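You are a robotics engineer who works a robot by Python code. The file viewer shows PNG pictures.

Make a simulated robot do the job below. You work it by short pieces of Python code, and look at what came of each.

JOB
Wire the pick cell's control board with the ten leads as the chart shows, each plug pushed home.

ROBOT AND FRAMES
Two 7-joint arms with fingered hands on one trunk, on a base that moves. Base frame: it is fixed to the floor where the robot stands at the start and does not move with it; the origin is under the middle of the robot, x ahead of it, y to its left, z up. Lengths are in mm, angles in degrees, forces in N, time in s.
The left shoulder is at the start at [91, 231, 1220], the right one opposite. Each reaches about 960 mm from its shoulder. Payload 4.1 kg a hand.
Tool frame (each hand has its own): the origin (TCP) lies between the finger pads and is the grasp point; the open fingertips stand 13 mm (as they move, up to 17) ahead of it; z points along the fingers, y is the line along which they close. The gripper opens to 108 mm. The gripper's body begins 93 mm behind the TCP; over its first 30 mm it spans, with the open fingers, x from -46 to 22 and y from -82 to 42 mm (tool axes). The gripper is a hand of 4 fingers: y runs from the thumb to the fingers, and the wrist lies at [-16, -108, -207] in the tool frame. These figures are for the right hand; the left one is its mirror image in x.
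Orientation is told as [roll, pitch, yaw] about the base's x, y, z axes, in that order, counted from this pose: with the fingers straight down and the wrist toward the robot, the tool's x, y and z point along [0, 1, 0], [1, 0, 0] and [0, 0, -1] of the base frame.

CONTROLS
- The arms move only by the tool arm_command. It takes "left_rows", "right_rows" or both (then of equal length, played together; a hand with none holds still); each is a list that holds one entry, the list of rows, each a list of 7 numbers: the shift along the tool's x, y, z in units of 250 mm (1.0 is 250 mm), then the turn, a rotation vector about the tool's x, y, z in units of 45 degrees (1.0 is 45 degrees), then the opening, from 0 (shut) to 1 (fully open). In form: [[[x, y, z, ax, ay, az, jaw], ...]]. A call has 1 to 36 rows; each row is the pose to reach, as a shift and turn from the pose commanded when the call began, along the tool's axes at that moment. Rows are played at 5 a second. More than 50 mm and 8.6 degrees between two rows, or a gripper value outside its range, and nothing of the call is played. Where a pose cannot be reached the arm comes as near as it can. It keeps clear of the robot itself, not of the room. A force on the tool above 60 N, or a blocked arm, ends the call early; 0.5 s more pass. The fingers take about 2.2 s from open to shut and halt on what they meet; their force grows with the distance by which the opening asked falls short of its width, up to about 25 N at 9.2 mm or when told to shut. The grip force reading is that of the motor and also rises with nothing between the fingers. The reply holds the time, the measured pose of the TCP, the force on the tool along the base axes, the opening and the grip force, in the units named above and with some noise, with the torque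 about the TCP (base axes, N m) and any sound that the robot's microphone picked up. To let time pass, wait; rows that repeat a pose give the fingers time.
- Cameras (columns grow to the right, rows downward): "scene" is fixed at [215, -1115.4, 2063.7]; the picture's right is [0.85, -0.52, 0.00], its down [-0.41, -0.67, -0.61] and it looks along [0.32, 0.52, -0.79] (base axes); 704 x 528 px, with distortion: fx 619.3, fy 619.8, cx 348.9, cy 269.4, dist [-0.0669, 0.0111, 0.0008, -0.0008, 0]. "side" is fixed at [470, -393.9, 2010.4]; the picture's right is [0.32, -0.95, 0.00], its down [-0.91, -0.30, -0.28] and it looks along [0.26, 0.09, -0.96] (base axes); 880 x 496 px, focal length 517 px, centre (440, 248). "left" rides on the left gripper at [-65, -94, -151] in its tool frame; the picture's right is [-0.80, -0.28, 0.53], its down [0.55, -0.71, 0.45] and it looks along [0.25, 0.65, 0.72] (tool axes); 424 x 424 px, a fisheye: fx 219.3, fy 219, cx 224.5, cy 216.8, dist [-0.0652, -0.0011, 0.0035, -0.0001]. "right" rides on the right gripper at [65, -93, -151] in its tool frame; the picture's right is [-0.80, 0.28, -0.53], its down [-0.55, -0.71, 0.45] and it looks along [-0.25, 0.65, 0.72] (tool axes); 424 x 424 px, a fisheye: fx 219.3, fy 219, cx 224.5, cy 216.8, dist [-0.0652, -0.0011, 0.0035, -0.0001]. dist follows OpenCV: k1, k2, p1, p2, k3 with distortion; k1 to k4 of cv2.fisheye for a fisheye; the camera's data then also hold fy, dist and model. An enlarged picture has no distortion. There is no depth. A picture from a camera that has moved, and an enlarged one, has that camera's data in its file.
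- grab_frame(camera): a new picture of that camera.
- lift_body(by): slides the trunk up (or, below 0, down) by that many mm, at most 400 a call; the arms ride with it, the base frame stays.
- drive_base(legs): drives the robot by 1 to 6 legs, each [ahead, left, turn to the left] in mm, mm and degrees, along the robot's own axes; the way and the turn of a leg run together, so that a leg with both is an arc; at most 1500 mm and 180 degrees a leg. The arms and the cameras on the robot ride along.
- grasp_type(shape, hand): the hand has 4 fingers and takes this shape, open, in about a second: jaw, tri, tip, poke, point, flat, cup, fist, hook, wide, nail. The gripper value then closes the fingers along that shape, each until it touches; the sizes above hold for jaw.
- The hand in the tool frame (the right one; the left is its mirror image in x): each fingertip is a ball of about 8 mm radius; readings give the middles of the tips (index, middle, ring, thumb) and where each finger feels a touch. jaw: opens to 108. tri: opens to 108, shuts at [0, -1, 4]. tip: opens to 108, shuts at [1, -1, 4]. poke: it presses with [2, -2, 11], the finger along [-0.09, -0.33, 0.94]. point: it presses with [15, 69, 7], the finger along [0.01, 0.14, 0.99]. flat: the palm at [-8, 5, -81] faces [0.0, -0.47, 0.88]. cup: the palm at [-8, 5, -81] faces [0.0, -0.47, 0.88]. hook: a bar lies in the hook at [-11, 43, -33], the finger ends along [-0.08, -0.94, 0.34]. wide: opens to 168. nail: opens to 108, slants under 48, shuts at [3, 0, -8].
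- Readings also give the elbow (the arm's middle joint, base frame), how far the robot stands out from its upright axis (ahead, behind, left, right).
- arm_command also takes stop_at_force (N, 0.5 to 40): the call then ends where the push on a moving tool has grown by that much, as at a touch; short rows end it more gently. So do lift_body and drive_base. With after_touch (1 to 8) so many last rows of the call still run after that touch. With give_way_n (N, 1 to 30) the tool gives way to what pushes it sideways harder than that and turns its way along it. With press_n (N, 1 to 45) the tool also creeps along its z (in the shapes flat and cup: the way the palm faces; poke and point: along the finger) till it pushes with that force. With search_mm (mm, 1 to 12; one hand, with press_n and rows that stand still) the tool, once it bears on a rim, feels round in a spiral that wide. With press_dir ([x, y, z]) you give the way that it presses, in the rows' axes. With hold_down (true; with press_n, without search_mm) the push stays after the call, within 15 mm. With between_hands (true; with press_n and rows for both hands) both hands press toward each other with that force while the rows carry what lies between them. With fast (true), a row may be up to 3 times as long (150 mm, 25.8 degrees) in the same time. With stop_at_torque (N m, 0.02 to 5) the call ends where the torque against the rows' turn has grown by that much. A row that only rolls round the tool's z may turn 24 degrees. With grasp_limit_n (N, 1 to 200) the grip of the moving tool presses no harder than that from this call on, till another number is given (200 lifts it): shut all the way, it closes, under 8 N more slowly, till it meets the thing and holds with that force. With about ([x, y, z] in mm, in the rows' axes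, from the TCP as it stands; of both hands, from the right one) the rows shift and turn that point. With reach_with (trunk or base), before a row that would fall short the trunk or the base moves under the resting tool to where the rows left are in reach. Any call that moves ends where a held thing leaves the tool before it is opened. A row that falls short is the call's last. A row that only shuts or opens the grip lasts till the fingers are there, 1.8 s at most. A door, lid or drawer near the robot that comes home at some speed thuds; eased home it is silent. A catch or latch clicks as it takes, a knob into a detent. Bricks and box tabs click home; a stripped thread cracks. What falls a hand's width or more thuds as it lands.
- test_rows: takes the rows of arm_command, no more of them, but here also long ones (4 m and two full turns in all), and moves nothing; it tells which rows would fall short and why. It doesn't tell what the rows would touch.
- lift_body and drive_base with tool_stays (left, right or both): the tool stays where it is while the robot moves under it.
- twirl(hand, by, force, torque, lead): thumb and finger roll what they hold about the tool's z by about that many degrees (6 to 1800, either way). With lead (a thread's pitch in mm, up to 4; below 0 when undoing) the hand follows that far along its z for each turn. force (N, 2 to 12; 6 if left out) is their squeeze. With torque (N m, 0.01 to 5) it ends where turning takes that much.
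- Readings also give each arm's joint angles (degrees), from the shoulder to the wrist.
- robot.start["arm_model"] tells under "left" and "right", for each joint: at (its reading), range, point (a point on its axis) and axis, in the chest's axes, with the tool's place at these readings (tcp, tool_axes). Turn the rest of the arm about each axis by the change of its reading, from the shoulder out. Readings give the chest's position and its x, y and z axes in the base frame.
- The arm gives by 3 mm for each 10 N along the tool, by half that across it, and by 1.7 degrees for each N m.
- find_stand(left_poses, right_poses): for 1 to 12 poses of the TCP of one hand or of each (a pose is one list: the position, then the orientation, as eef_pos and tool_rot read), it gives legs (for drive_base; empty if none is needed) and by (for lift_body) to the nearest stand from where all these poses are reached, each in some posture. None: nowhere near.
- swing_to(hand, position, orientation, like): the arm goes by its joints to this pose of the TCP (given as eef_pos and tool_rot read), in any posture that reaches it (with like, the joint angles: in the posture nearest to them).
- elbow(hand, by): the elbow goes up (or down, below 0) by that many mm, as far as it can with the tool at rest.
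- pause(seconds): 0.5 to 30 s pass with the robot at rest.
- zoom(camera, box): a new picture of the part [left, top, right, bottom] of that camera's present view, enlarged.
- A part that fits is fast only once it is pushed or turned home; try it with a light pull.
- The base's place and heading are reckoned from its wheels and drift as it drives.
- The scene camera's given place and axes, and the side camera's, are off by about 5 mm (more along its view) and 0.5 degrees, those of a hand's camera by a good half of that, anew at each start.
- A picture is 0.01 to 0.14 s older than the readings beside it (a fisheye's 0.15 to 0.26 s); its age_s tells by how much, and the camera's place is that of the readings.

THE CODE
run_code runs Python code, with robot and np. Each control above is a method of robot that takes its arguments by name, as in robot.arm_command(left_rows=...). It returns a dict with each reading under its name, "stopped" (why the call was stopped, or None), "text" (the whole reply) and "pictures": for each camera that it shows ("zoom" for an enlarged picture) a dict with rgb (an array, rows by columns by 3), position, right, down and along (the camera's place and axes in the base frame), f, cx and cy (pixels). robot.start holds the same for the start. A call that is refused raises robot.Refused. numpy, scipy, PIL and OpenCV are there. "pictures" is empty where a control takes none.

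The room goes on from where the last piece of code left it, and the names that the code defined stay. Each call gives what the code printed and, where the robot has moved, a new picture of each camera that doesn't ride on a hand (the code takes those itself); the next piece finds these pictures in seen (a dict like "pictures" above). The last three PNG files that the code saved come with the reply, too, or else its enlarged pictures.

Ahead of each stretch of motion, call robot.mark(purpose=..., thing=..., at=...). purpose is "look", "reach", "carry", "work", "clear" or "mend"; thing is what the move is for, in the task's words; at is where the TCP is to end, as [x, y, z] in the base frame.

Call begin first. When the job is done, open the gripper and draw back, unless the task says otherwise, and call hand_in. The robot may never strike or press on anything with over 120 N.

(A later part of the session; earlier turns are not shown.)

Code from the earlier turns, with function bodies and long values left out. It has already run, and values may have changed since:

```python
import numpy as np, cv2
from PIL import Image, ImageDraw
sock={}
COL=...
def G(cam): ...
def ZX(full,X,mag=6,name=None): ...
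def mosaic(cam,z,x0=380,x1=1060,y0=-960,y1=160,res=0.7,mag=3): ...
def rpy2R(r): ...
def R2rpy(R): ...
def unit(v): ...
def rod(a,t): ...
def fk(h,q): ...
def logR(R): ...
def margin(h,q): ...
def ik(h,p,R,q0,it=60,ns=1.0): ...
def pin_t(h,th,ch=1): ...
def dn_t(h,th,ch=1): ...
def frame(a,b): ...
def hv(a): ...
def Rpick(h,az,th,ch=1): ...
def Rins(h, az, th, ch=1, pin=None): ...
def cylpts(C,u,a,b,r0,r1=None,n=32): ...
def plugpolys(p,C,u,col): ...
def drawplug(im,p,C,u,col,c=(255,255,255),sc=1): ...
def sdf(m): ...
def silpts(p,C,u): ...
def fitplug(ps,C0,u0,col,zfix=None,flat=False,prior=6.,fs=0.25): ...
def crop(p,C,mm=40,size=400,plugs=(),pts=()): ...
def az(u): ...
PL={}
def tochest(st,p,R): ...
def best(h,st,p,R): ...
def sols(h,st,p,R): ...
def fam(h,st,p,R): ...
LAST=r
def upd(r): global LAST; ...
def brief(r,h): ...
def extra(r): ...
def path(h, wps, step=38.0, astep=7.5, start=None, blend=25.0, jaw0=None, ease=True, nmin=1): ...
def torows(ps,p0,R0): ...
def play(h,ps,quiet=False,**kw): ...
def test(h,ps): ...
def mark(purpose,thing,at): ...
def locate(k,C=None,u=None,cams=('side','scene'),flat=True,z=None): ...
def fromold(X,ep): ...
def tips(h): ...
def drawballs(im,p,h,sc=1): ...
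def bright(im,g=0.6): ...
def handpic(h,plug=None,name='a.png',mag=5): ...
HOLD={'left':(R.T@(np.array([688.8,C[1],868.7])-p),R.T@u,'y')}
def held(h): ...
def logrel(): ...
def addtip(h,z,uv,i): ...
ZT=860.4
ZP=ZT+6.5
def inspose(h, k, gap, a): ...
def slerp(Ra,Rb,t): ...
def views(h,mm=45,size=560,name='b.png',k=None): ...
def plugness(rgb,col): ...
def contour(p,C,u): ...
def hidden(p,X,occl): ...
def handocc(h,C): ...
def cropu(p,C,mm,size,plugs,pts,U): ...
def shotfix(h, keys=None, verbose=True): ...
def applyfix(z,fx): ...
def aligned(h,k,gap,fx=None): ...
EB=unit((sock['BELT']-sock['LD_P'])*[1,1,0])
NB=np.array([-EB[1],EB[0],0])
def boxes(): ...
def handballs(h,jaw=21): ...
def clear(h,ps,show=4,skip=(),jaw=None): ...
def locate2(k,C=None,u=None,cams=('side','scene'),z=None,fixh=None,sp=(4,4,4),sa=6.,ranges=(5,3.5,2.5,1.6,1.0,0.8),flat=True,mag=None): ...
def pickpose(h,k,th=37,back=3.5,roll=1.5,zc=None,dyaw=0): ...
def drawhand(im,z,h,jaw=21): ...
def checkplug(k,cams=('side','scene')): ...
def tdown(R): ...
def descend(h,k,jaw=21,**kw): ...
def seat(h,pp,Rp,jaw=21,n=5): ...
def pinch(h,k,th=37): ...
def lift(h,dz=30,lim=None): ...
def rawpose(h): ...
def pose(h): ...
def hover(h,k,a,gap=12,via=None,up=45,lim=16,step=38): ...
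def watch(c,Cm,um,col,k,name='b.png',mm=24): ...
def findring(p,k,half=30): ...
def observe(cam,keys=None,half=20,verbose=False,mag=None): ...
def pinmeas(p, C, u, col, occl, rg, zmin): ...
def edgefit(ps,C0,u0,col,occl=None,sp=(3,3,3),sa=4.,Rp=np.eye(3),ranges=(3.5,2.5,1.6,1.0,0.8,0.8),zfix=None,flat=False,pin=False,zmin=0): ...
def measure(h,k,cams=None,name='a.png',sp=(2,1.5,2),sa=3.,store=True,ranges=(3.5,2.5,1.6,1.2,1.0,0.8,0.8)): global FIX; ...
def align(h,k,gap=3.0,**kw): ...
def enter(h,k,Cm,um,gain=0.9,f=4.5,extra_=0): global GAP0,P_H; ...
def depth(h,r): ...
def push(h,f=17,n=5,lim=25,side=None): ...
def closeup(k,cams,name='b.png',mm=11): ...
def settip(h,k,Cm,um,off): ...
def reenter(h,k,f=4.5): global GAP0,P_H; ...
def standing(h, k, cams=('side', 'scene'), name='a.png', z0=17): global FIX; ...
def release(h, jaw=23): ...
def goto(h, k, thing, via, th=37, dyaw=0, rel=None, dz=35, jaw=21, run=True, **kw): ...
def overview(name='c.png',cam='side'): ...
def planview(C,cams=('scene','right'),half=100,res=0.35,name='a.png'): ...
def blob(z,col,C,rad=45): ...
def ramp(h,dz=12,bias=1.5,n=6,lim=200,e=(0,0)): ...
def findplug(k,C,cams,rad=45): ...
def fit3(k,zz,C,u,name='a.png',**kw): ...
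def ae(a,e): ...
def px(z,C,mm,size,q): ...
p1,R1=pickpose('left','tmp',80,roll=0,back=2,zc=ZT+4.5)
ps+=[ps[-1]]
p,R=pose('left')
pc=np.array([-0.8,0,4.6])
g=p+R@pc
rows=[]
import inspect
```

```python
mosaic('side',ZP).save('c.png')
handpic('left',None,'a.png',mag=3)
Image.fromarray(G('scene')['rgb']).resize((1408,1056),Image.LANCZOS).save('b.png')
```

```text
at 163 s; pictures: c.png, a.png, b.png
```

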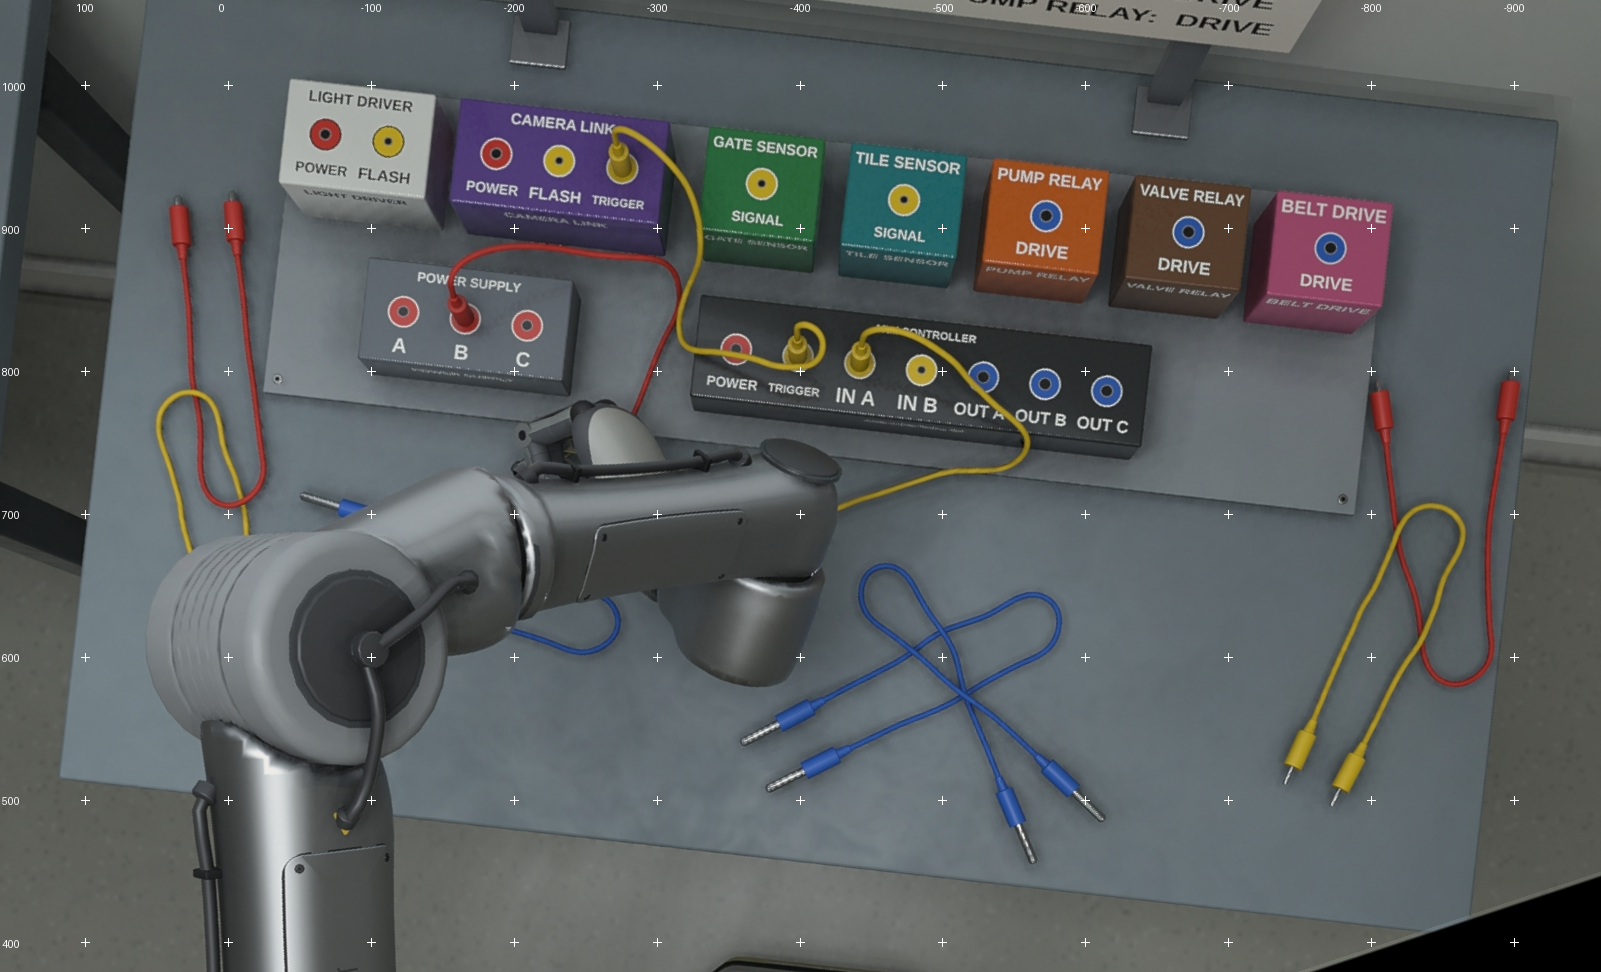

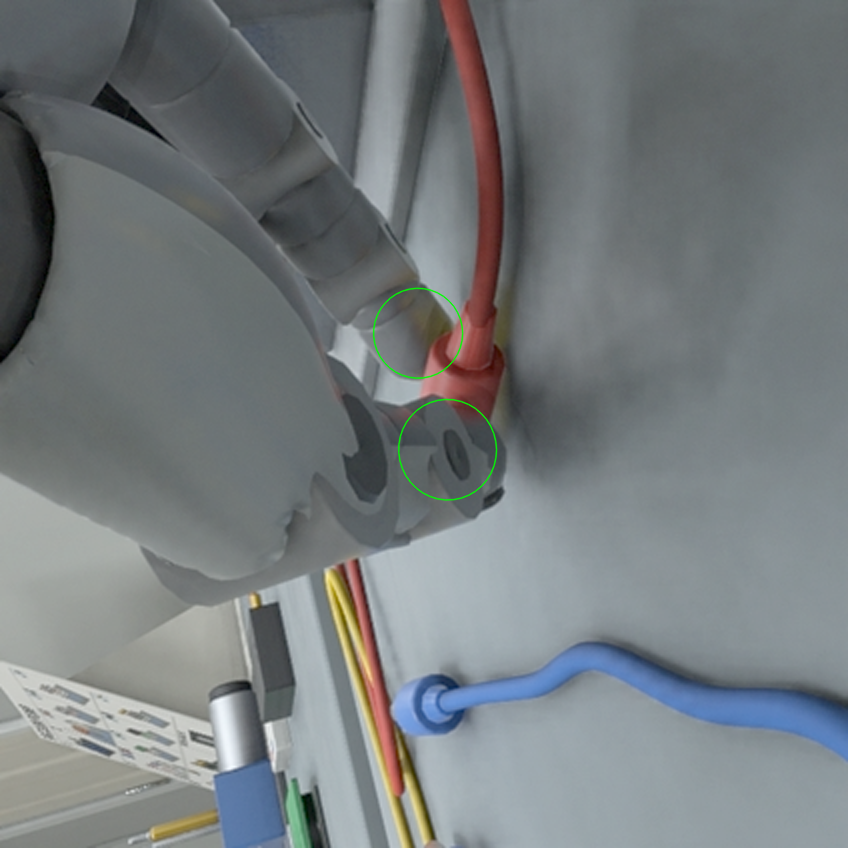

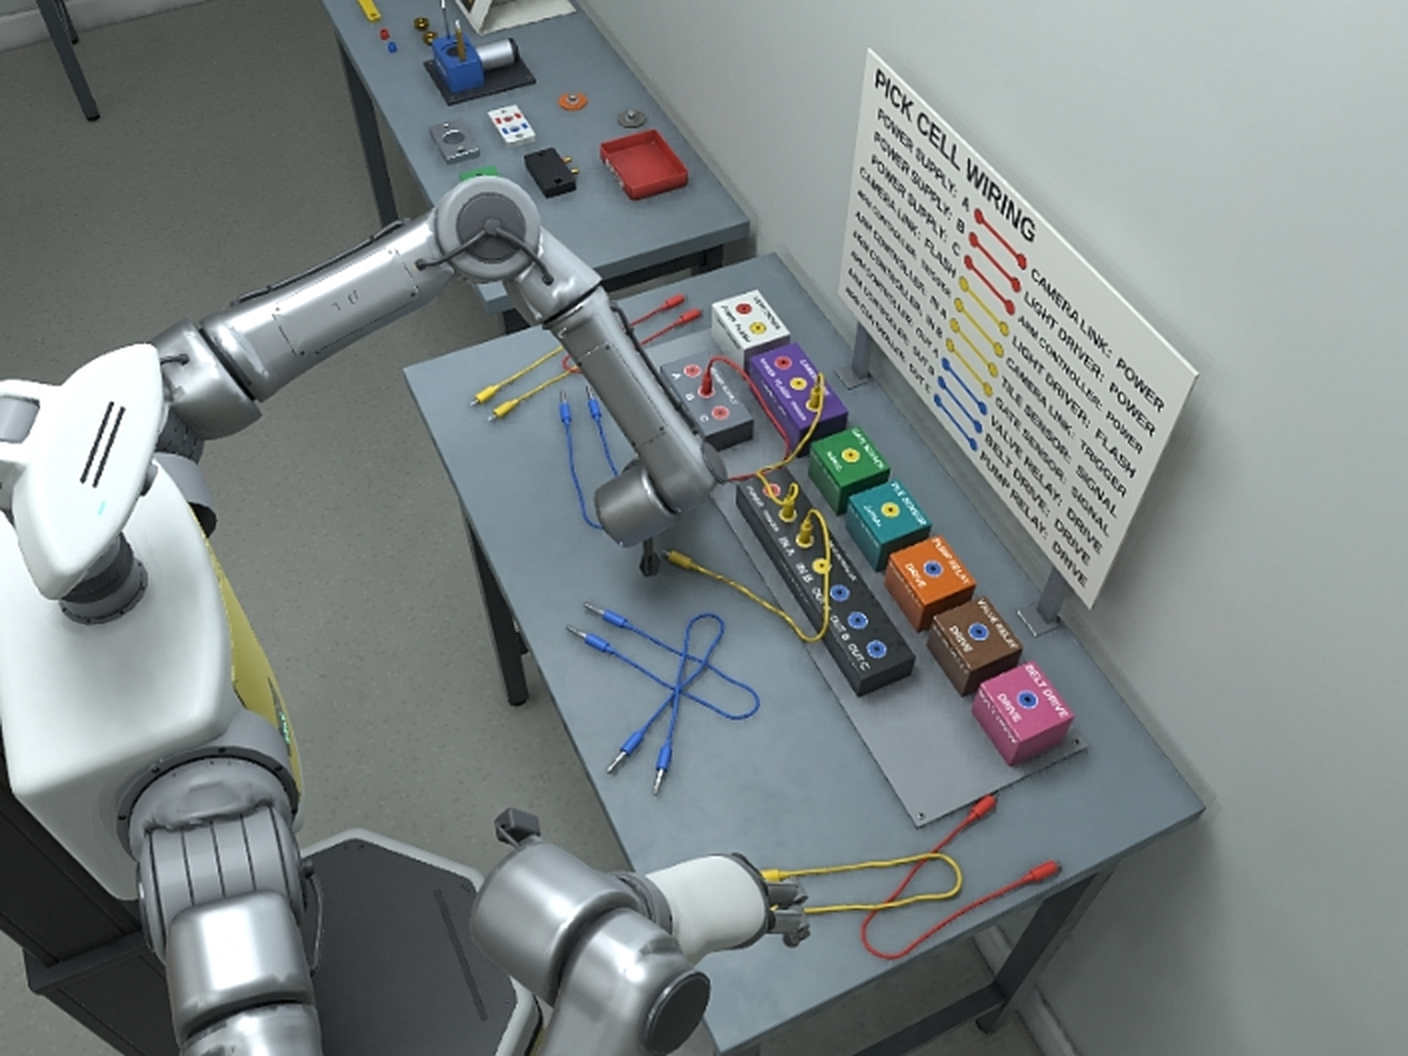

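```python
h='left'; p,R=pose(h)
print(tips(h)[[0,3],2]-ZT, LAST['left_touch'], LAST['left_opening'])
mark('reach','red lead, second plug',p+[0,0,-5])
r=play(h,[(p+[0,0,-2],R,0),(p+[0,0,-3.5],R,0)]+[(p+[0,0,-4],R,0)]*3,quiet=True,press_n=3.5,press_dir=tdown(R),grasp_limit_n=1.5); brief(r,h)
print(' tips z',tips(h)[[0,3],2]-ZT,'touch',r.get(h+'_touch'),'mean',r.get(h+'_mean force'),r['left_fingertips'])
handpic(h,None,'a.png')
```

```text
[12.3 14.9] [[-3.0, 5.6, 5.2], None, None, [-1.9, -6.1, 6.1]] 7.3
left t 163.7 pos [719.4, -208.8, 872.9] rot [52.9, 0.1, 0.9] F [0.6, 1.0, 3.7] T [0.03, -0.03, -0.01] open 7.0 grip 1.4 q [100, 31, -123, 89, -121, 86, -103]  
 tips z [ 9.4 12. ] touch [[-2.6, 5.9, 5.3], None, None, [-0.6, -7.1, 6.0]] mean [0.52, 0.86, 4.4] [[-0.4, 12.2, 4.9], [9.1, -4.0, -53.6], [27.4, -8.3, -63.7], [0.5, -12.5, 1.9]]
at 164 s; pictures: scene, side, a.png
```

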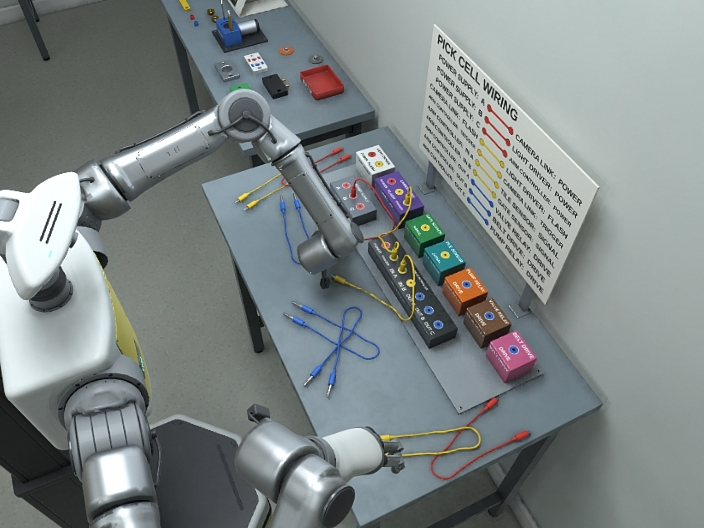

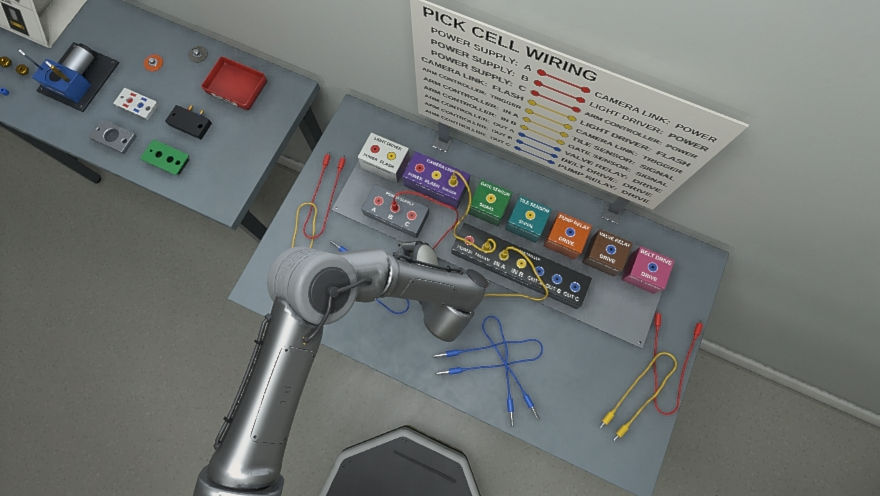

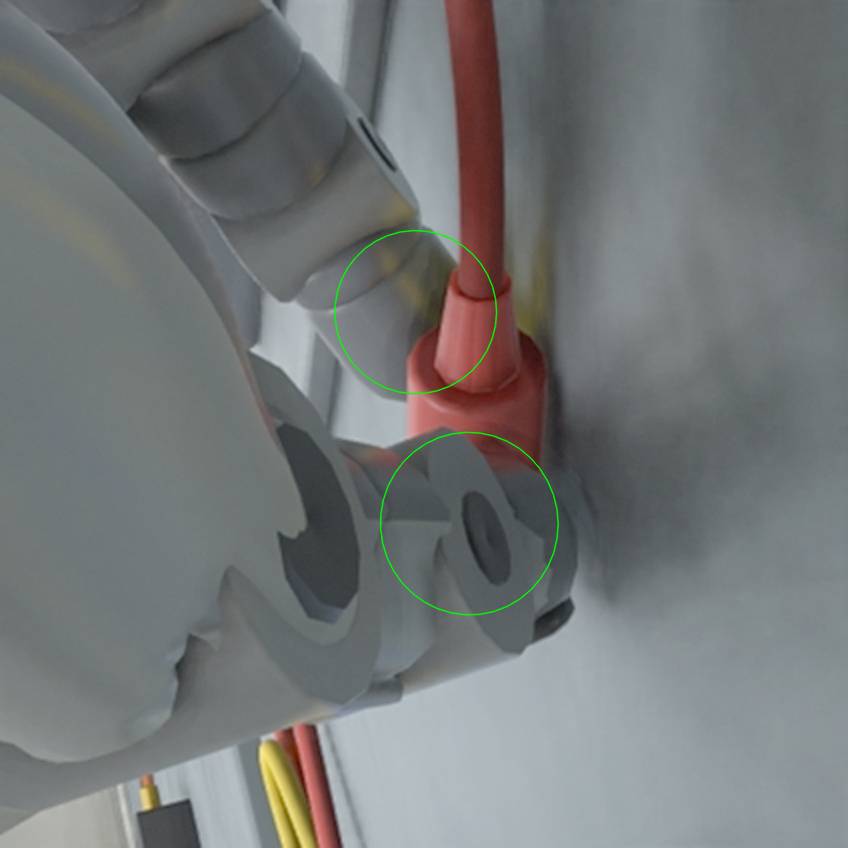

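```python
p,R=pose(h)
r=play(h,[(p+[0,0,-0.5],R,17)]*4,quiet=True,press_n=3,press_dir=tdown(R)); brief(r,h)
print(' tips z',tips(h)[[0,3],2]-ZT,'touch',r.get(h+'_touch'),'mean',r.get(h+'_mean force'),r['left_fingertips'])
p,R=pose(h); fx=shotfix(h)
PL['R2a']=(np.array([718,-200,ZP]),hv(92))
im=handpic(h,(PL['R2a'][0],PL['R2a'][1],'r'),'a.png')
Image.fromarray(locate2('R2a',cams=('left','right'),z=ZP,sp=(3,3,3))).save('b.png')
```

```text
left t 165.5 pos [720.7, -209.7, 870.9] rot [52.9, 0.0, 0.8] F [-0.1, -0.3, 3.1] T [0.03, -0.02, -0.02] open 14.6 grip 0.1 q [100, 31, -123, 89, -121, 86, -103]  
 tips z [7.1 8.7] touch [[-2.5, 17.2, 12.7], None, None, [2.2, -13.4, 8.6]] mean [-0.21, -0.27, 1.07] [[-0.2, 17.2, 5.4], [9.1, -4.0, -53.6], [27.4, -8.3, -63.7], [0.9, -18.4, 4.3]]
no sockets seen
R2a [ 720.3 -197.   866.9] az 99.0 el -0.0 {'n': [29, 0], 'pin': [], 'rms': 0.38, 'tipsd': [2.33, 0.69, 0.13]}
at 166 s; pictures: scene, side, a.png, b.png
```

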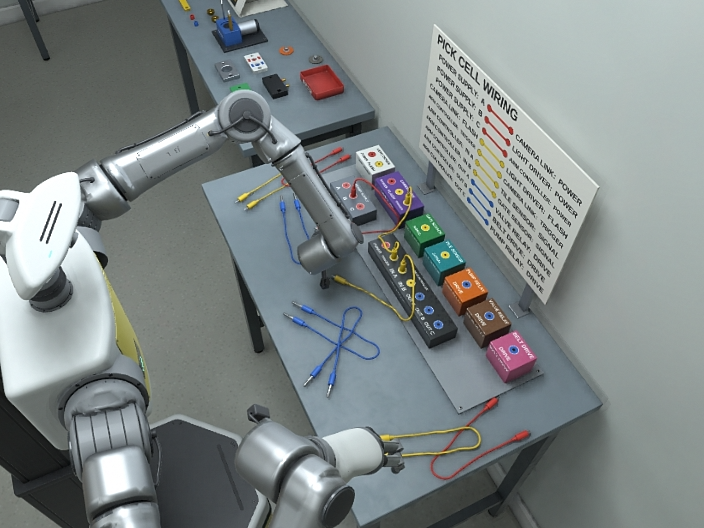

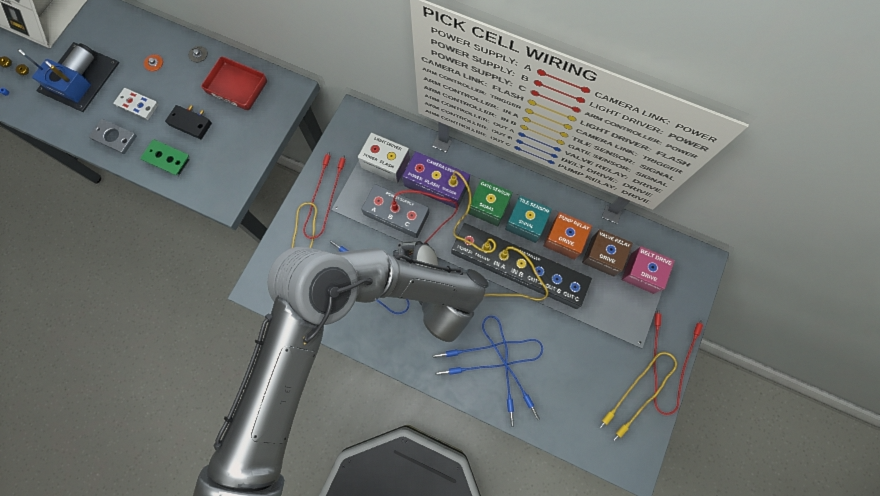

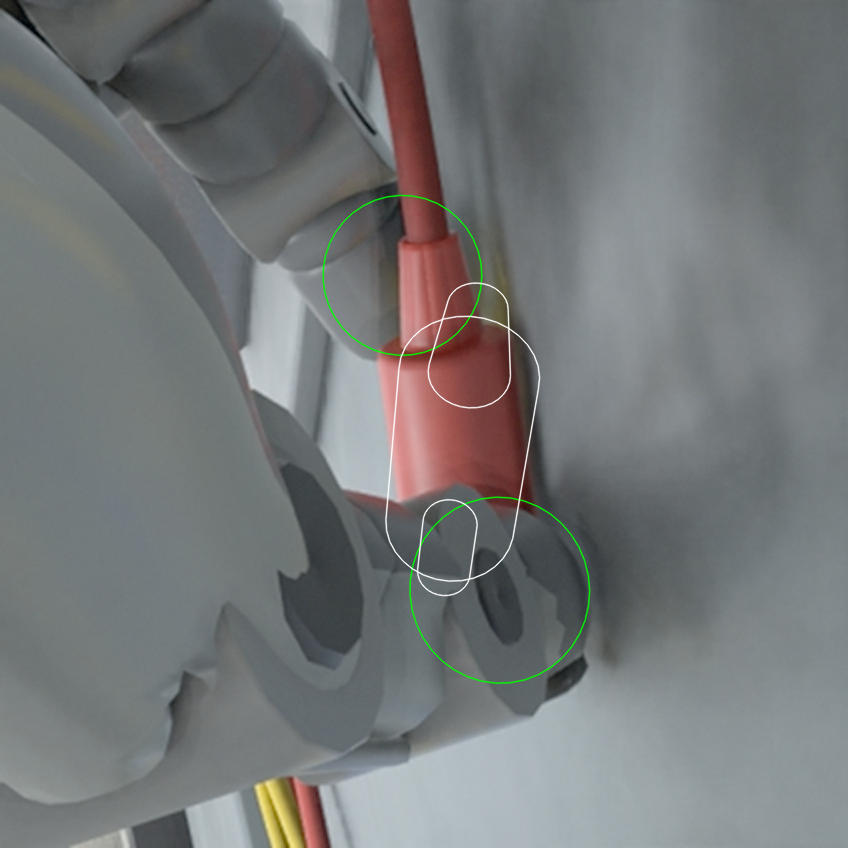

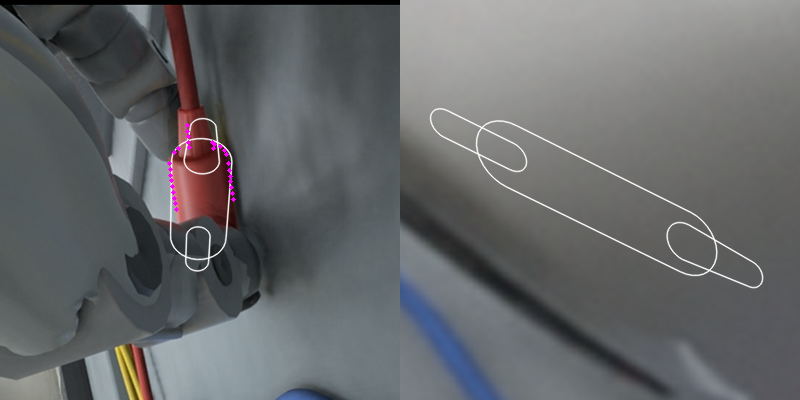

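```python
z=ZX(G(h),[719,-203,ZP],5); best_=[]
for a in (110,125,140):
  for dy in (-4,0,4):
    o=edgefit([z],np.array([720,-202+dy,ZP]),hv(a),'r',None,sp=(4,4,2),sa=12,ranges=(4,3,2,1.4,1,.8),flat=False)
    best_.append((sum(o[2]['n'])/(0.2+o[2]['rms']),o))
best_.sort(key=lambda a:-a[0])
for s,o in best_[:4]: print(round(s),o[0],round(az(o[1])),round(np.degrees(np.arcsin(o[1][2]))),o[2])
o=best_[0][1]
Image.fromarray(bright(cropu(z,o[0],30,700,[(o[0],o[1],'r')],[],o[3][0]))).save('a.png')
print(tips(h)[[0,3]])
```

```text
136 [ 717.  -198.4  866.8] 122 -2 {'n': [34], 'pin': [], 'rms': 0.05, 'tipsd': [4.51, 2.97, 1.4]}
117 [ 717.  -200.1  867.1] 107 -5 {'n': [34], 'pin': [], 'rms': 0.09, 'tipsd': [4.85, 2.01, 1.24]}
117 [ 717.7 -198.7  866.7] 110 -5 {'n': [34], 'pin': [], 'rms': 0.09, 'tipsd': [5.06, 2.09, 1.32]}
117 [ 716.6 -198.7  866.9] 135 1 {'n': [34], 'pin': [], 'rms': 0.09, 'tipsd': [3.53, 4.09, 1.4]}
[[ 736.3 -204.6  867.5]
 [ 700.7 -205.4  869.1]]
at 166 s; pictures: a.png
```

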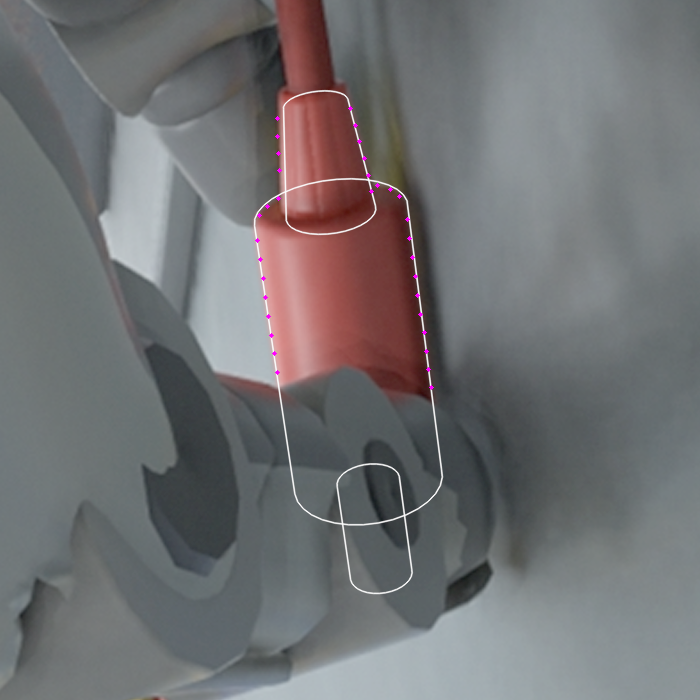

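```python
p,R=pose(h); mark('reach','red lead, second plug',p+[-1,2.5,0])
PL['R2a']=(np.array([717.5,-198.5,ZP]),hv(91))
p2=p+[-1.0,2.5,0]
r=play(h,[(p2+[0,0,0.3],R,17),(p2,R,0),(p2,R,0)],quiet=True,press_n=3,press_dir=tdown(R),grasp_limit_n=6); brief(r,h)
print(' touch',r.get(h+'_touch'),'tips',tips(h)[[0,3]]-[0,0,ZT])
p,R=pose(h); C,u=PL['R2a']; HOLD[h]=(R.T@(C-p),R.T@u,'r'); print(HOLD[h])
handpic(h,held(h),'a.png')
```

```text
left t 166.6 pos [718.6, -206.9, 870.2] rot [52.9, 0.0, 0.8] F [0.4, 0.1, 5.5] T [0.05, 0.02, -0.03] open 15.2 grip 5.9 q [100, 31, -123, 90, -121, 86, -103]  
 touch [[-3.5, 9.1, 5.5], None, None, [-2.0, -11.9, 7.8]] tips [[ 730.5 -203.8    8.8]
 [ 704.9 -203.7    9.3]]
(array([ 1.3, -1. ,  8.6]), array([ 0.6, -0. ,  0.8]), 'r')
at 167 s; pictures: scene, side, a.png
```

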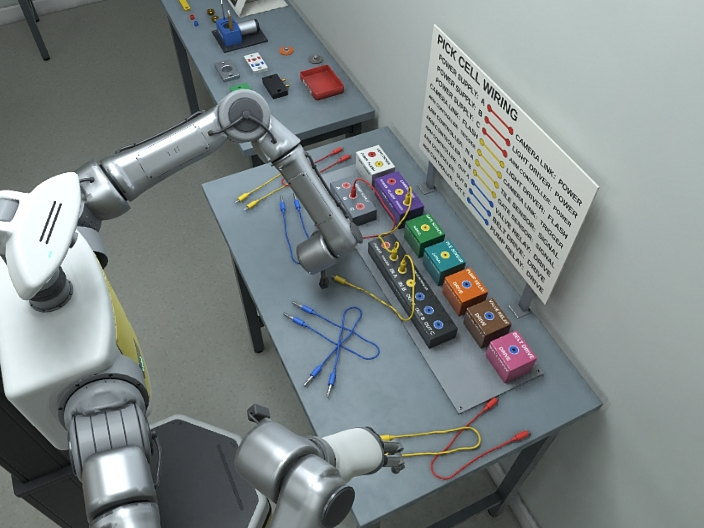

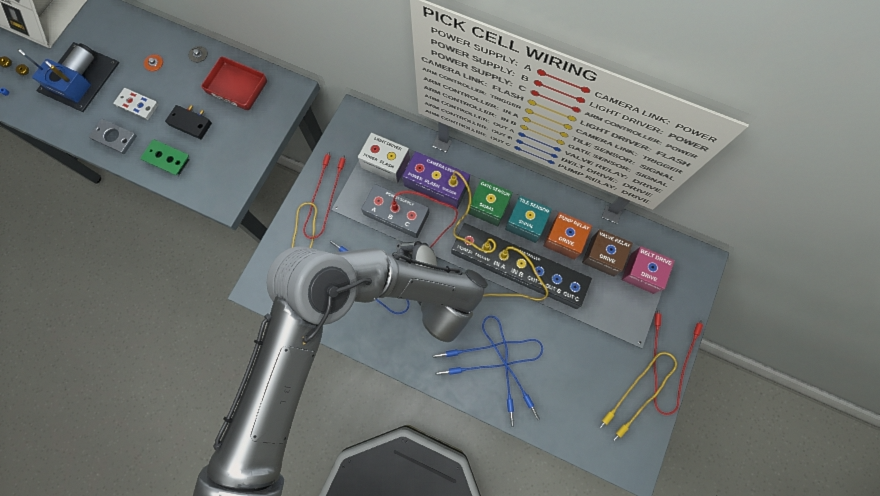

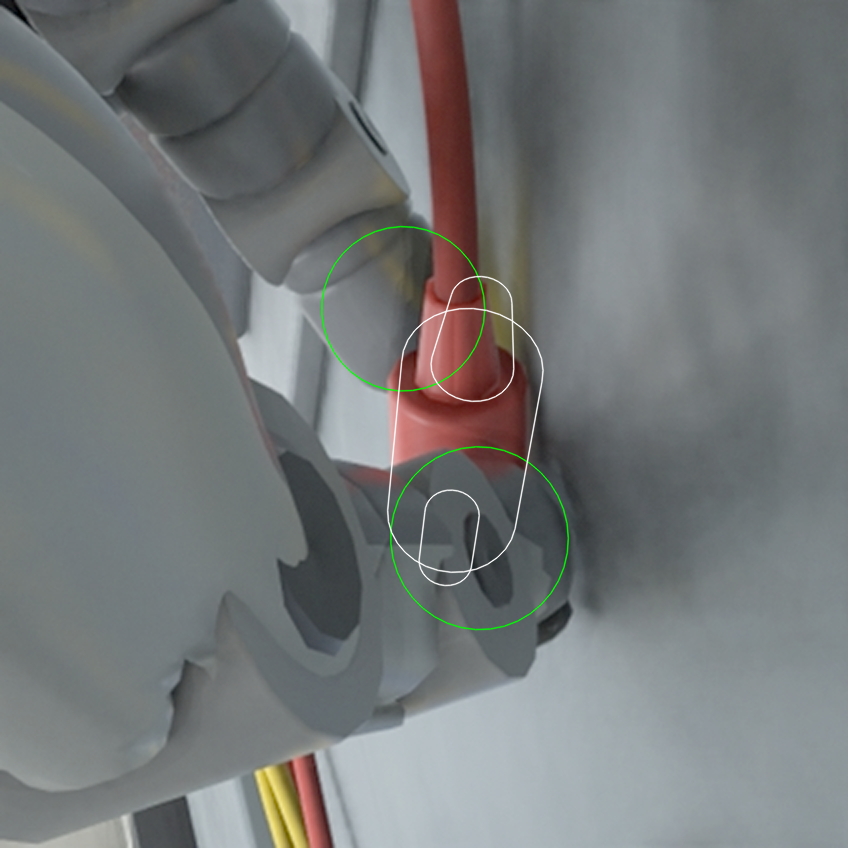

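```python
def handfit(h,C0,azs,col,name='a.png',zfix=None,dys=(-4,0,4)):
    z=ZX(G(h),C0,5); B=[]
    for a in azs:
      for dy in dys:
        u=hv(a) if np.isscalar(a) else a
        o=edgefit([z],np.array(C0)+u*dy,u,col,None,sp=(3,3,2),sa=8,ranges=(4,3,2,1.4,1,.8),zfix=zfix); B.append((sum(o[2]['n'])/(0.2+o[2]['rms']),o))
    B.sort(key=lambda a:-a[0]); p,R=pose(h)
    for s,o in B[:3]: print(round(s),o[0],'az',round(az(o[1])),'el',round(np.degrees(np.arcsin(o[1][2]))),'tool',R.T@(o[0]-p),o[2])
    o=B[0][1]; Image.fromarray(bright(cropu(z,o[0],30,700,[(o[0],o[1],col)],[],o[3][0]))).save(name); return o[0],o[1]
C,u=handfit(h,[717.5,-196,ZP],(92,102),'r')
```

```text
104 [ 716.  -195.2  867.2] az 100 el -2 tool [ 3.6 -2.5 11. ] {'n': [25], 'pin': [], 'rms': 0.04, 'tipsd': [3.78, 1.88, 1.4]}
93 [ 716.8 -195.8  867. ] az 93 el -4 tool [ 3.1 -1.7 10.7] {'n': [25], 'pin': [], 'rms': 0.07, 'tipsd': [3.74, 1.98, 1.33]}
93 [ 715.4 -196.8  867.5] az 98 el -3 tool [ 2.9 -3.1  9.6] {'n': [25], 'pin': [], 'rms': 0.07, 'tipsd': [3.78, 1.9, 1.39]}
at 167 s; pictures: a.png
```

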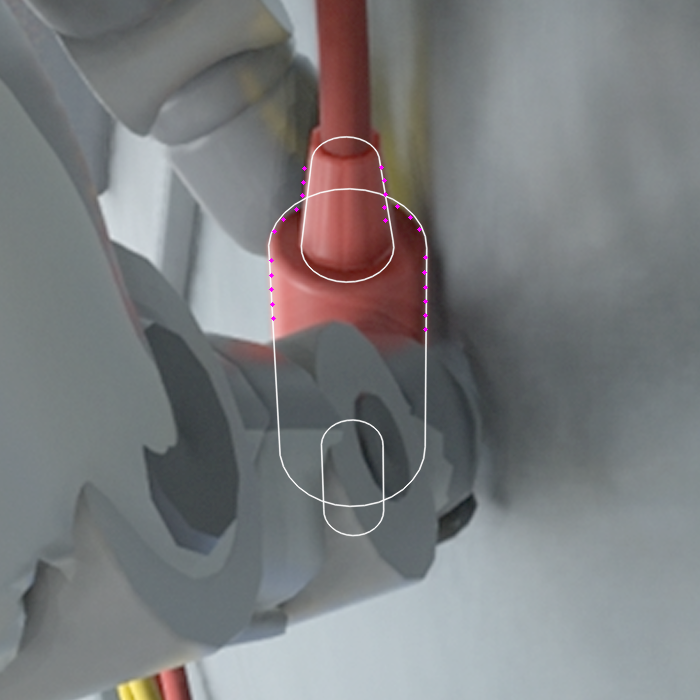

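```python
HOLD[h]=(np.array([3.,-2,10.5]),pin_t(h,38),'r')
ph,Rh=inspose(h,'LD_P',14,-20); print(ph)
mark('carry','red lead, second plug to LIGHT DRIVER POWER',ph)
lift(h,30); handpic(h,held(h),'a.png')
p,R=pose(h)
via=[(745,-225,990,0.25),(840,-190,1035,0.65),(915,-110,1020,0.95)]
wps=[(np.array(v[:3],float),slerp(R,Rh,v[3]),0) for v in via]; ps=path(h,wps+[(ph,Rh,0)]); clear(h,ps); test(h,ps);
```

```text
[936.6 -82.  974.4]
left t 168.4 pos [718.5, -207.2, 900.0] rot [52.8, 0.2, 0.8] F [-0.5, -0.3, 0.2] T [0.02, 0.03, 0.01] open 14.8 grip 2.7 q [103, 33, -123, 92, -120, 87, -104]  
 touch [[-2.1, 7.0, 3.4], None, None, [0.3, -7.8, 4.8]] tips [[-0.7, 11.8, 4.2], [0.5, -13.7, 2.9]]
clear: 
test: every row is in reach
left fingertips at the last pose, as now bent (base frame): [[943.0, -69.0, 972.0], [894.0, -69.0, 1015.0], [874.0, -65.0, 1011.0], [932.0, -93.0, 972.0]]
at 168 s; pictures: scene, side, a.png
```

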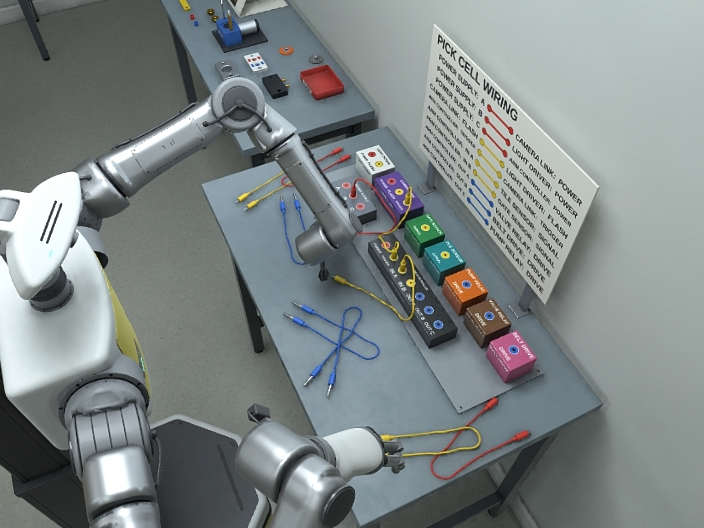

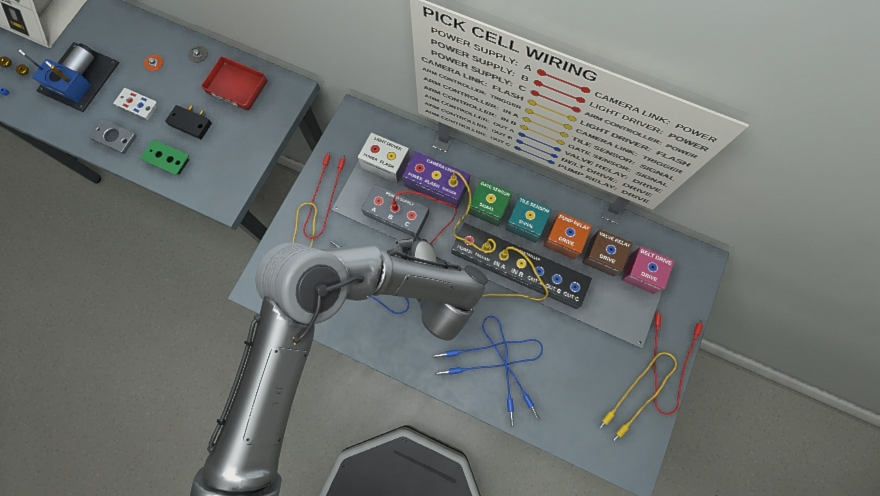

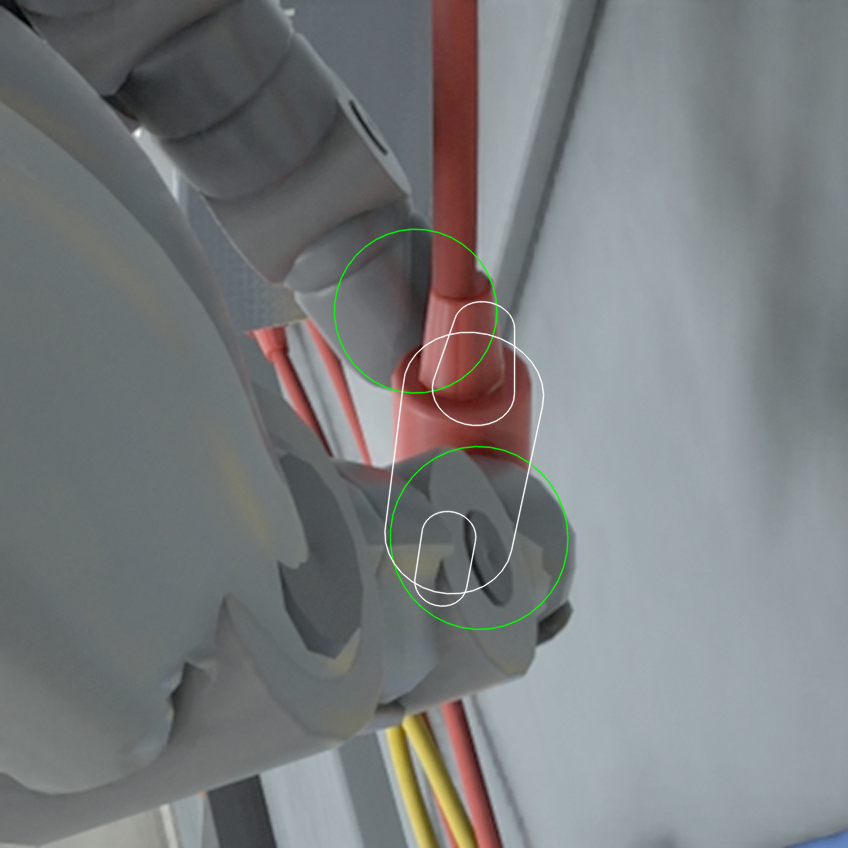

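```python
k='LD_P'
r=hover(h,k,-20,gap=14,via=via)
Cm,um=measure(h,k,sa=5)
```

```text
clear: 
test: every row is in reach
left fingertips at the last pose, as now bent (base frame): [[943.0, -69.0, 972.0], [894.0, -69.0, 1015.0], [874.0, -65.0, 1011.0], [932.0, -93.0, 972.0]]
left t 172.6 pos [934.9, -80.9, 974.7] rot [-38.0, 0.1, 70.0] F [-0.3, 0.7, 0.1] T [0.0, -0.01, 0.02] open 8.3 grip 7.3 q [89, 60, -101, 70, -125, 55, -42]  
 touch [[-2.6, 4.8, 4.9], None, None, [-1.9, -7.1, 4.7]] None
shot 4 shift [-1.9 -0.2 -0.3] rot [-0.02, 0.1, 0.03] res 0.1
shot 5 shift [-1.5  0.6 -0.4] rot [0.16, 0.01, 0.13] res 0.13
plug in tool [ 0.5 -3.  10.2] theta 39.2 side 0.4 {'n': [22, 23, 0, 0], 'pin': [0, 0, 0, 0], 'rms': 0.18, 'tipsd': [1.96, 1.55, 1.13]}
tip - socket [-1.3  1.2 16.8] lean xy deg [-1.2  0.6]
at 174 s; pictures: scene, side, a.png
```

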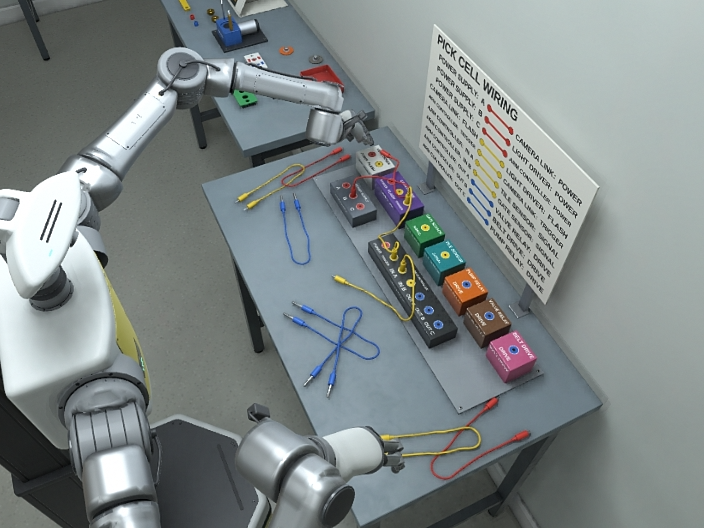

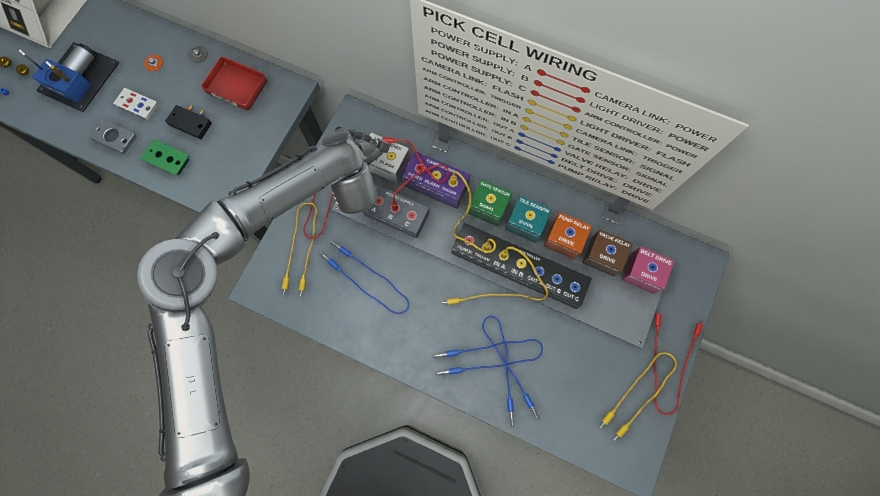

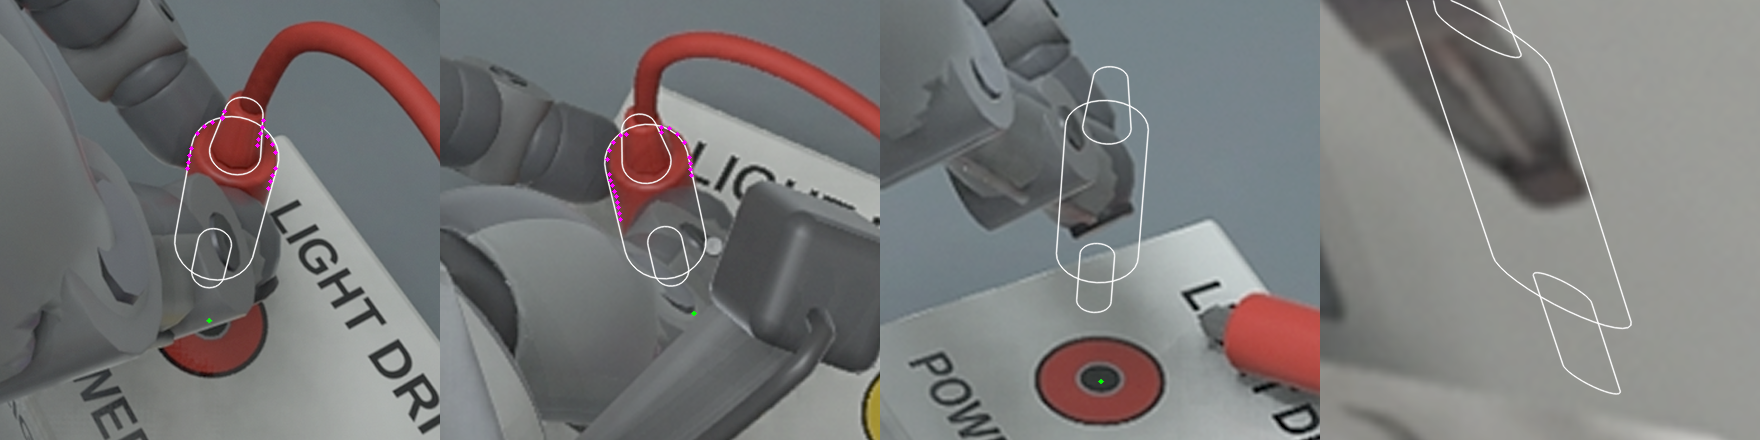

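```python
print(r['text'])
C=sock['LD_P']+[0,-25,8]
ims=[]
for c in ('side','scene','left'):
    z=ZX(G(c),C,6 if c!='left' else 2.5); ims.append(bright(crop(z,C,75,600),0.85))
Image.fromarray(np.hstack(ims)).save('a.png')
```

```text
t: 172.6
left_eef_pos: [934.9, -80.9, 974.7]
left_tool_rot: [-38.0, 0.1, 70.0]
left_ft_force: [-0.3, 0.7, 0.1]
left_mean force: [0.19, 0.2, -0.11]
left_torque: [0.0, -0.01, 0.02]
left_opening: 8.3
left_finger_force: 7.3
left_shape: tip
left_fingertips: [[-1.0, 10.2, 5.4], [8.6, -2.5, -63.3], [27.6, -4.1, -71.0], [0.0, -11.7, 2.4]]
left_touch: [[-2.6, 4.8, 4.9], -, -, [-1.9, -7.1, 4.7]]
left_joint angles: [89.4, 60.1, -101.0, 69.5, -124.6, 55.0, -42.1]
left_elbow: [503.0, 18.7, 1271.5]
right_eef_pos: [393.4, -851.0, 1151.0]
right_tool_rot: [0.0, 0.2, -6.3]
right_ft_force: [-1.3, -0.2, 0.4]
right_mean force: [0.22, 0.09, 0.01]
right_torque: [0.01, -0.01, -0.03]
right_opening: 107.3
right_finger_force: 0.0
right_shape: jaw
right_fingertips: [[9.2, 60.8, 4.7], [-9.7, 62.6, 4.1], [-27.9, 61.6, -0.4], [-6.3, -60.7, 2.0]]
right_joint angles: [-13.1, 86.3, 51.4, 125.4, -88.6, 91.4, -150.2]
right_elbow: [49.7, -1024.1, 1188.7]
left joints allow a turn about the tool's z of: [50.0, -80.0]
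trunk travel left (down, up): [-697.0, 243.0]
robot x, y, heading: [66.2, -402.4, -6.4]
stands out: [852.0, 289.0, 543.0, 693.0]
chest position: [65.1, -398.9, 1190.2]
chest axes: [[0.9938, -0.1107, -0.0034], [0.1107, 0.9939, 0.0006], [0.0033, -0.001, 1.0]]
at 174 s; pictures: a.png
```

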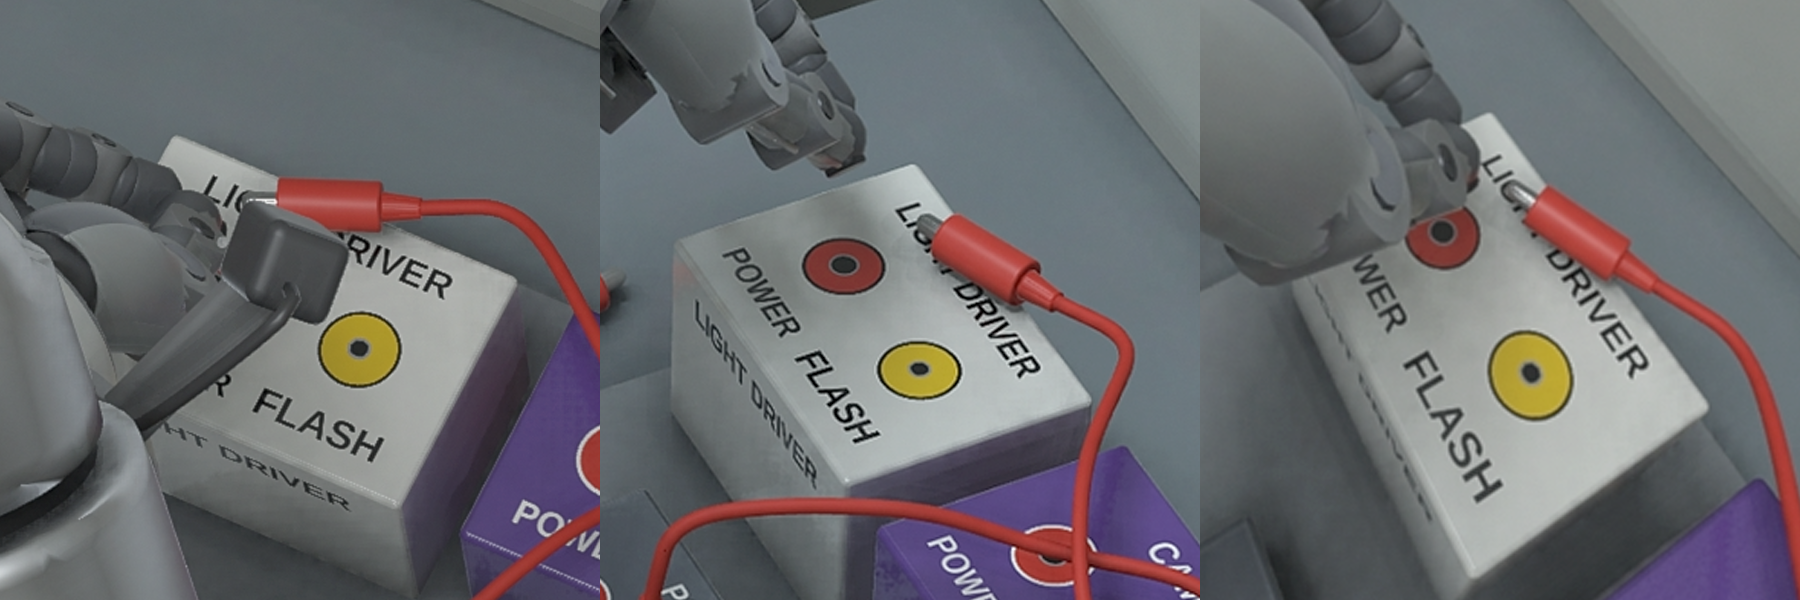

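```python
ZM=sock['LD_P'][2]
X,zz=findplug('R2a',[965,-108,ZM+6.5],('scene','side','left'),rad=22)
fit3('R2a',zz,X,[hv(100),hv(112),hv(125)])
C,u=PL['R2a']; print('behind socket line',(C-sock['LD_P'])@NB,'along',(C-sock['LD_P'])@EB)
for dy in (0,-8):
    pp,Rp=pickpose(h,'R2a',th=36,back=3,roll=0,zc=ZM,dyaw=dy); print(pp,R2rpy(Rp)); clear(h,(pp,Rp,21),show=6); 
    p,R=pose(h); test(h,path(h,[(p+[-10,-10,40],slerp(R,Rp,.3),21),(pp+[0,0,45],Rp,21),(pp,Rp,21)]))
```

```text
blob [ 966.3 -111.5  937.4] [0.7 2.  1.4]
R2a [ 967.2 -108.2  934.6] az 105.0 el -1.7 tip z 73.6 {'n': [59, 46, 58], 'pin': [1, 1, 1], 'rms': 0.17, 'tipsd': [0.27, 0.17, 0.44]}
behind socket line 29.796050678895757 along 19.662845367563317
[ 968.9 -114.5  938.3] [54.  0. 15.]
clear: palm/chart -10@0, index/chart -9@0, cam/plugCL_T -8@0, middle/chart -5@0, ttip/mLD 1@0, ring/chart 2@0
test: left hand would fall short: row 13, 14, 15, 16, 17 (row 13: joint 4 at its end (1 is at the shoulder); short by 5.0 mm and 6.0 degrees; no clear posture reaches the last pose from here; it does with the base 100.0 mm ahead and 0.0 to the left; it does with the tool turned by [5.0, -17.0, -24.0] degrees about the base axes; with reach_with the robot looks for a place from which the rows are in reach)
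left fingertips at the last pose, as now bent (base frame): [[974.0, -112.0, 934.0], [977.0, -158.0, 980.0], [973.0, -154.0, 999.0], [960.0, -115.0, 935.0]]
[ 968.4 -114.6  938.3] [54.  0.  7.]
clear: palm/chart -0@0, cam/plugCL_T 0@0, index/chart 0@0, ttip/mLD 1@0, middle/chart 2@0, ring/chart 8@0
test: left hand would fall short: row 17, 18 (row 17: joint 5 at its end (1 is at the shoulder); short by 12.0 mm and 0.0 degrees; another posture of the arm reaches the last pose; with reach_with the robot looks for a place from which the rows are in reach)
left fingertips at the last pose, as now bent (base frame): [[973.0, -112.0, 934.0], [970.0, -159.0, 980.0], [967.0, -154.0, 999.0], [960.0, -114.0, 935.0]]
at 174 s; pictures: scene, side, a.png
```

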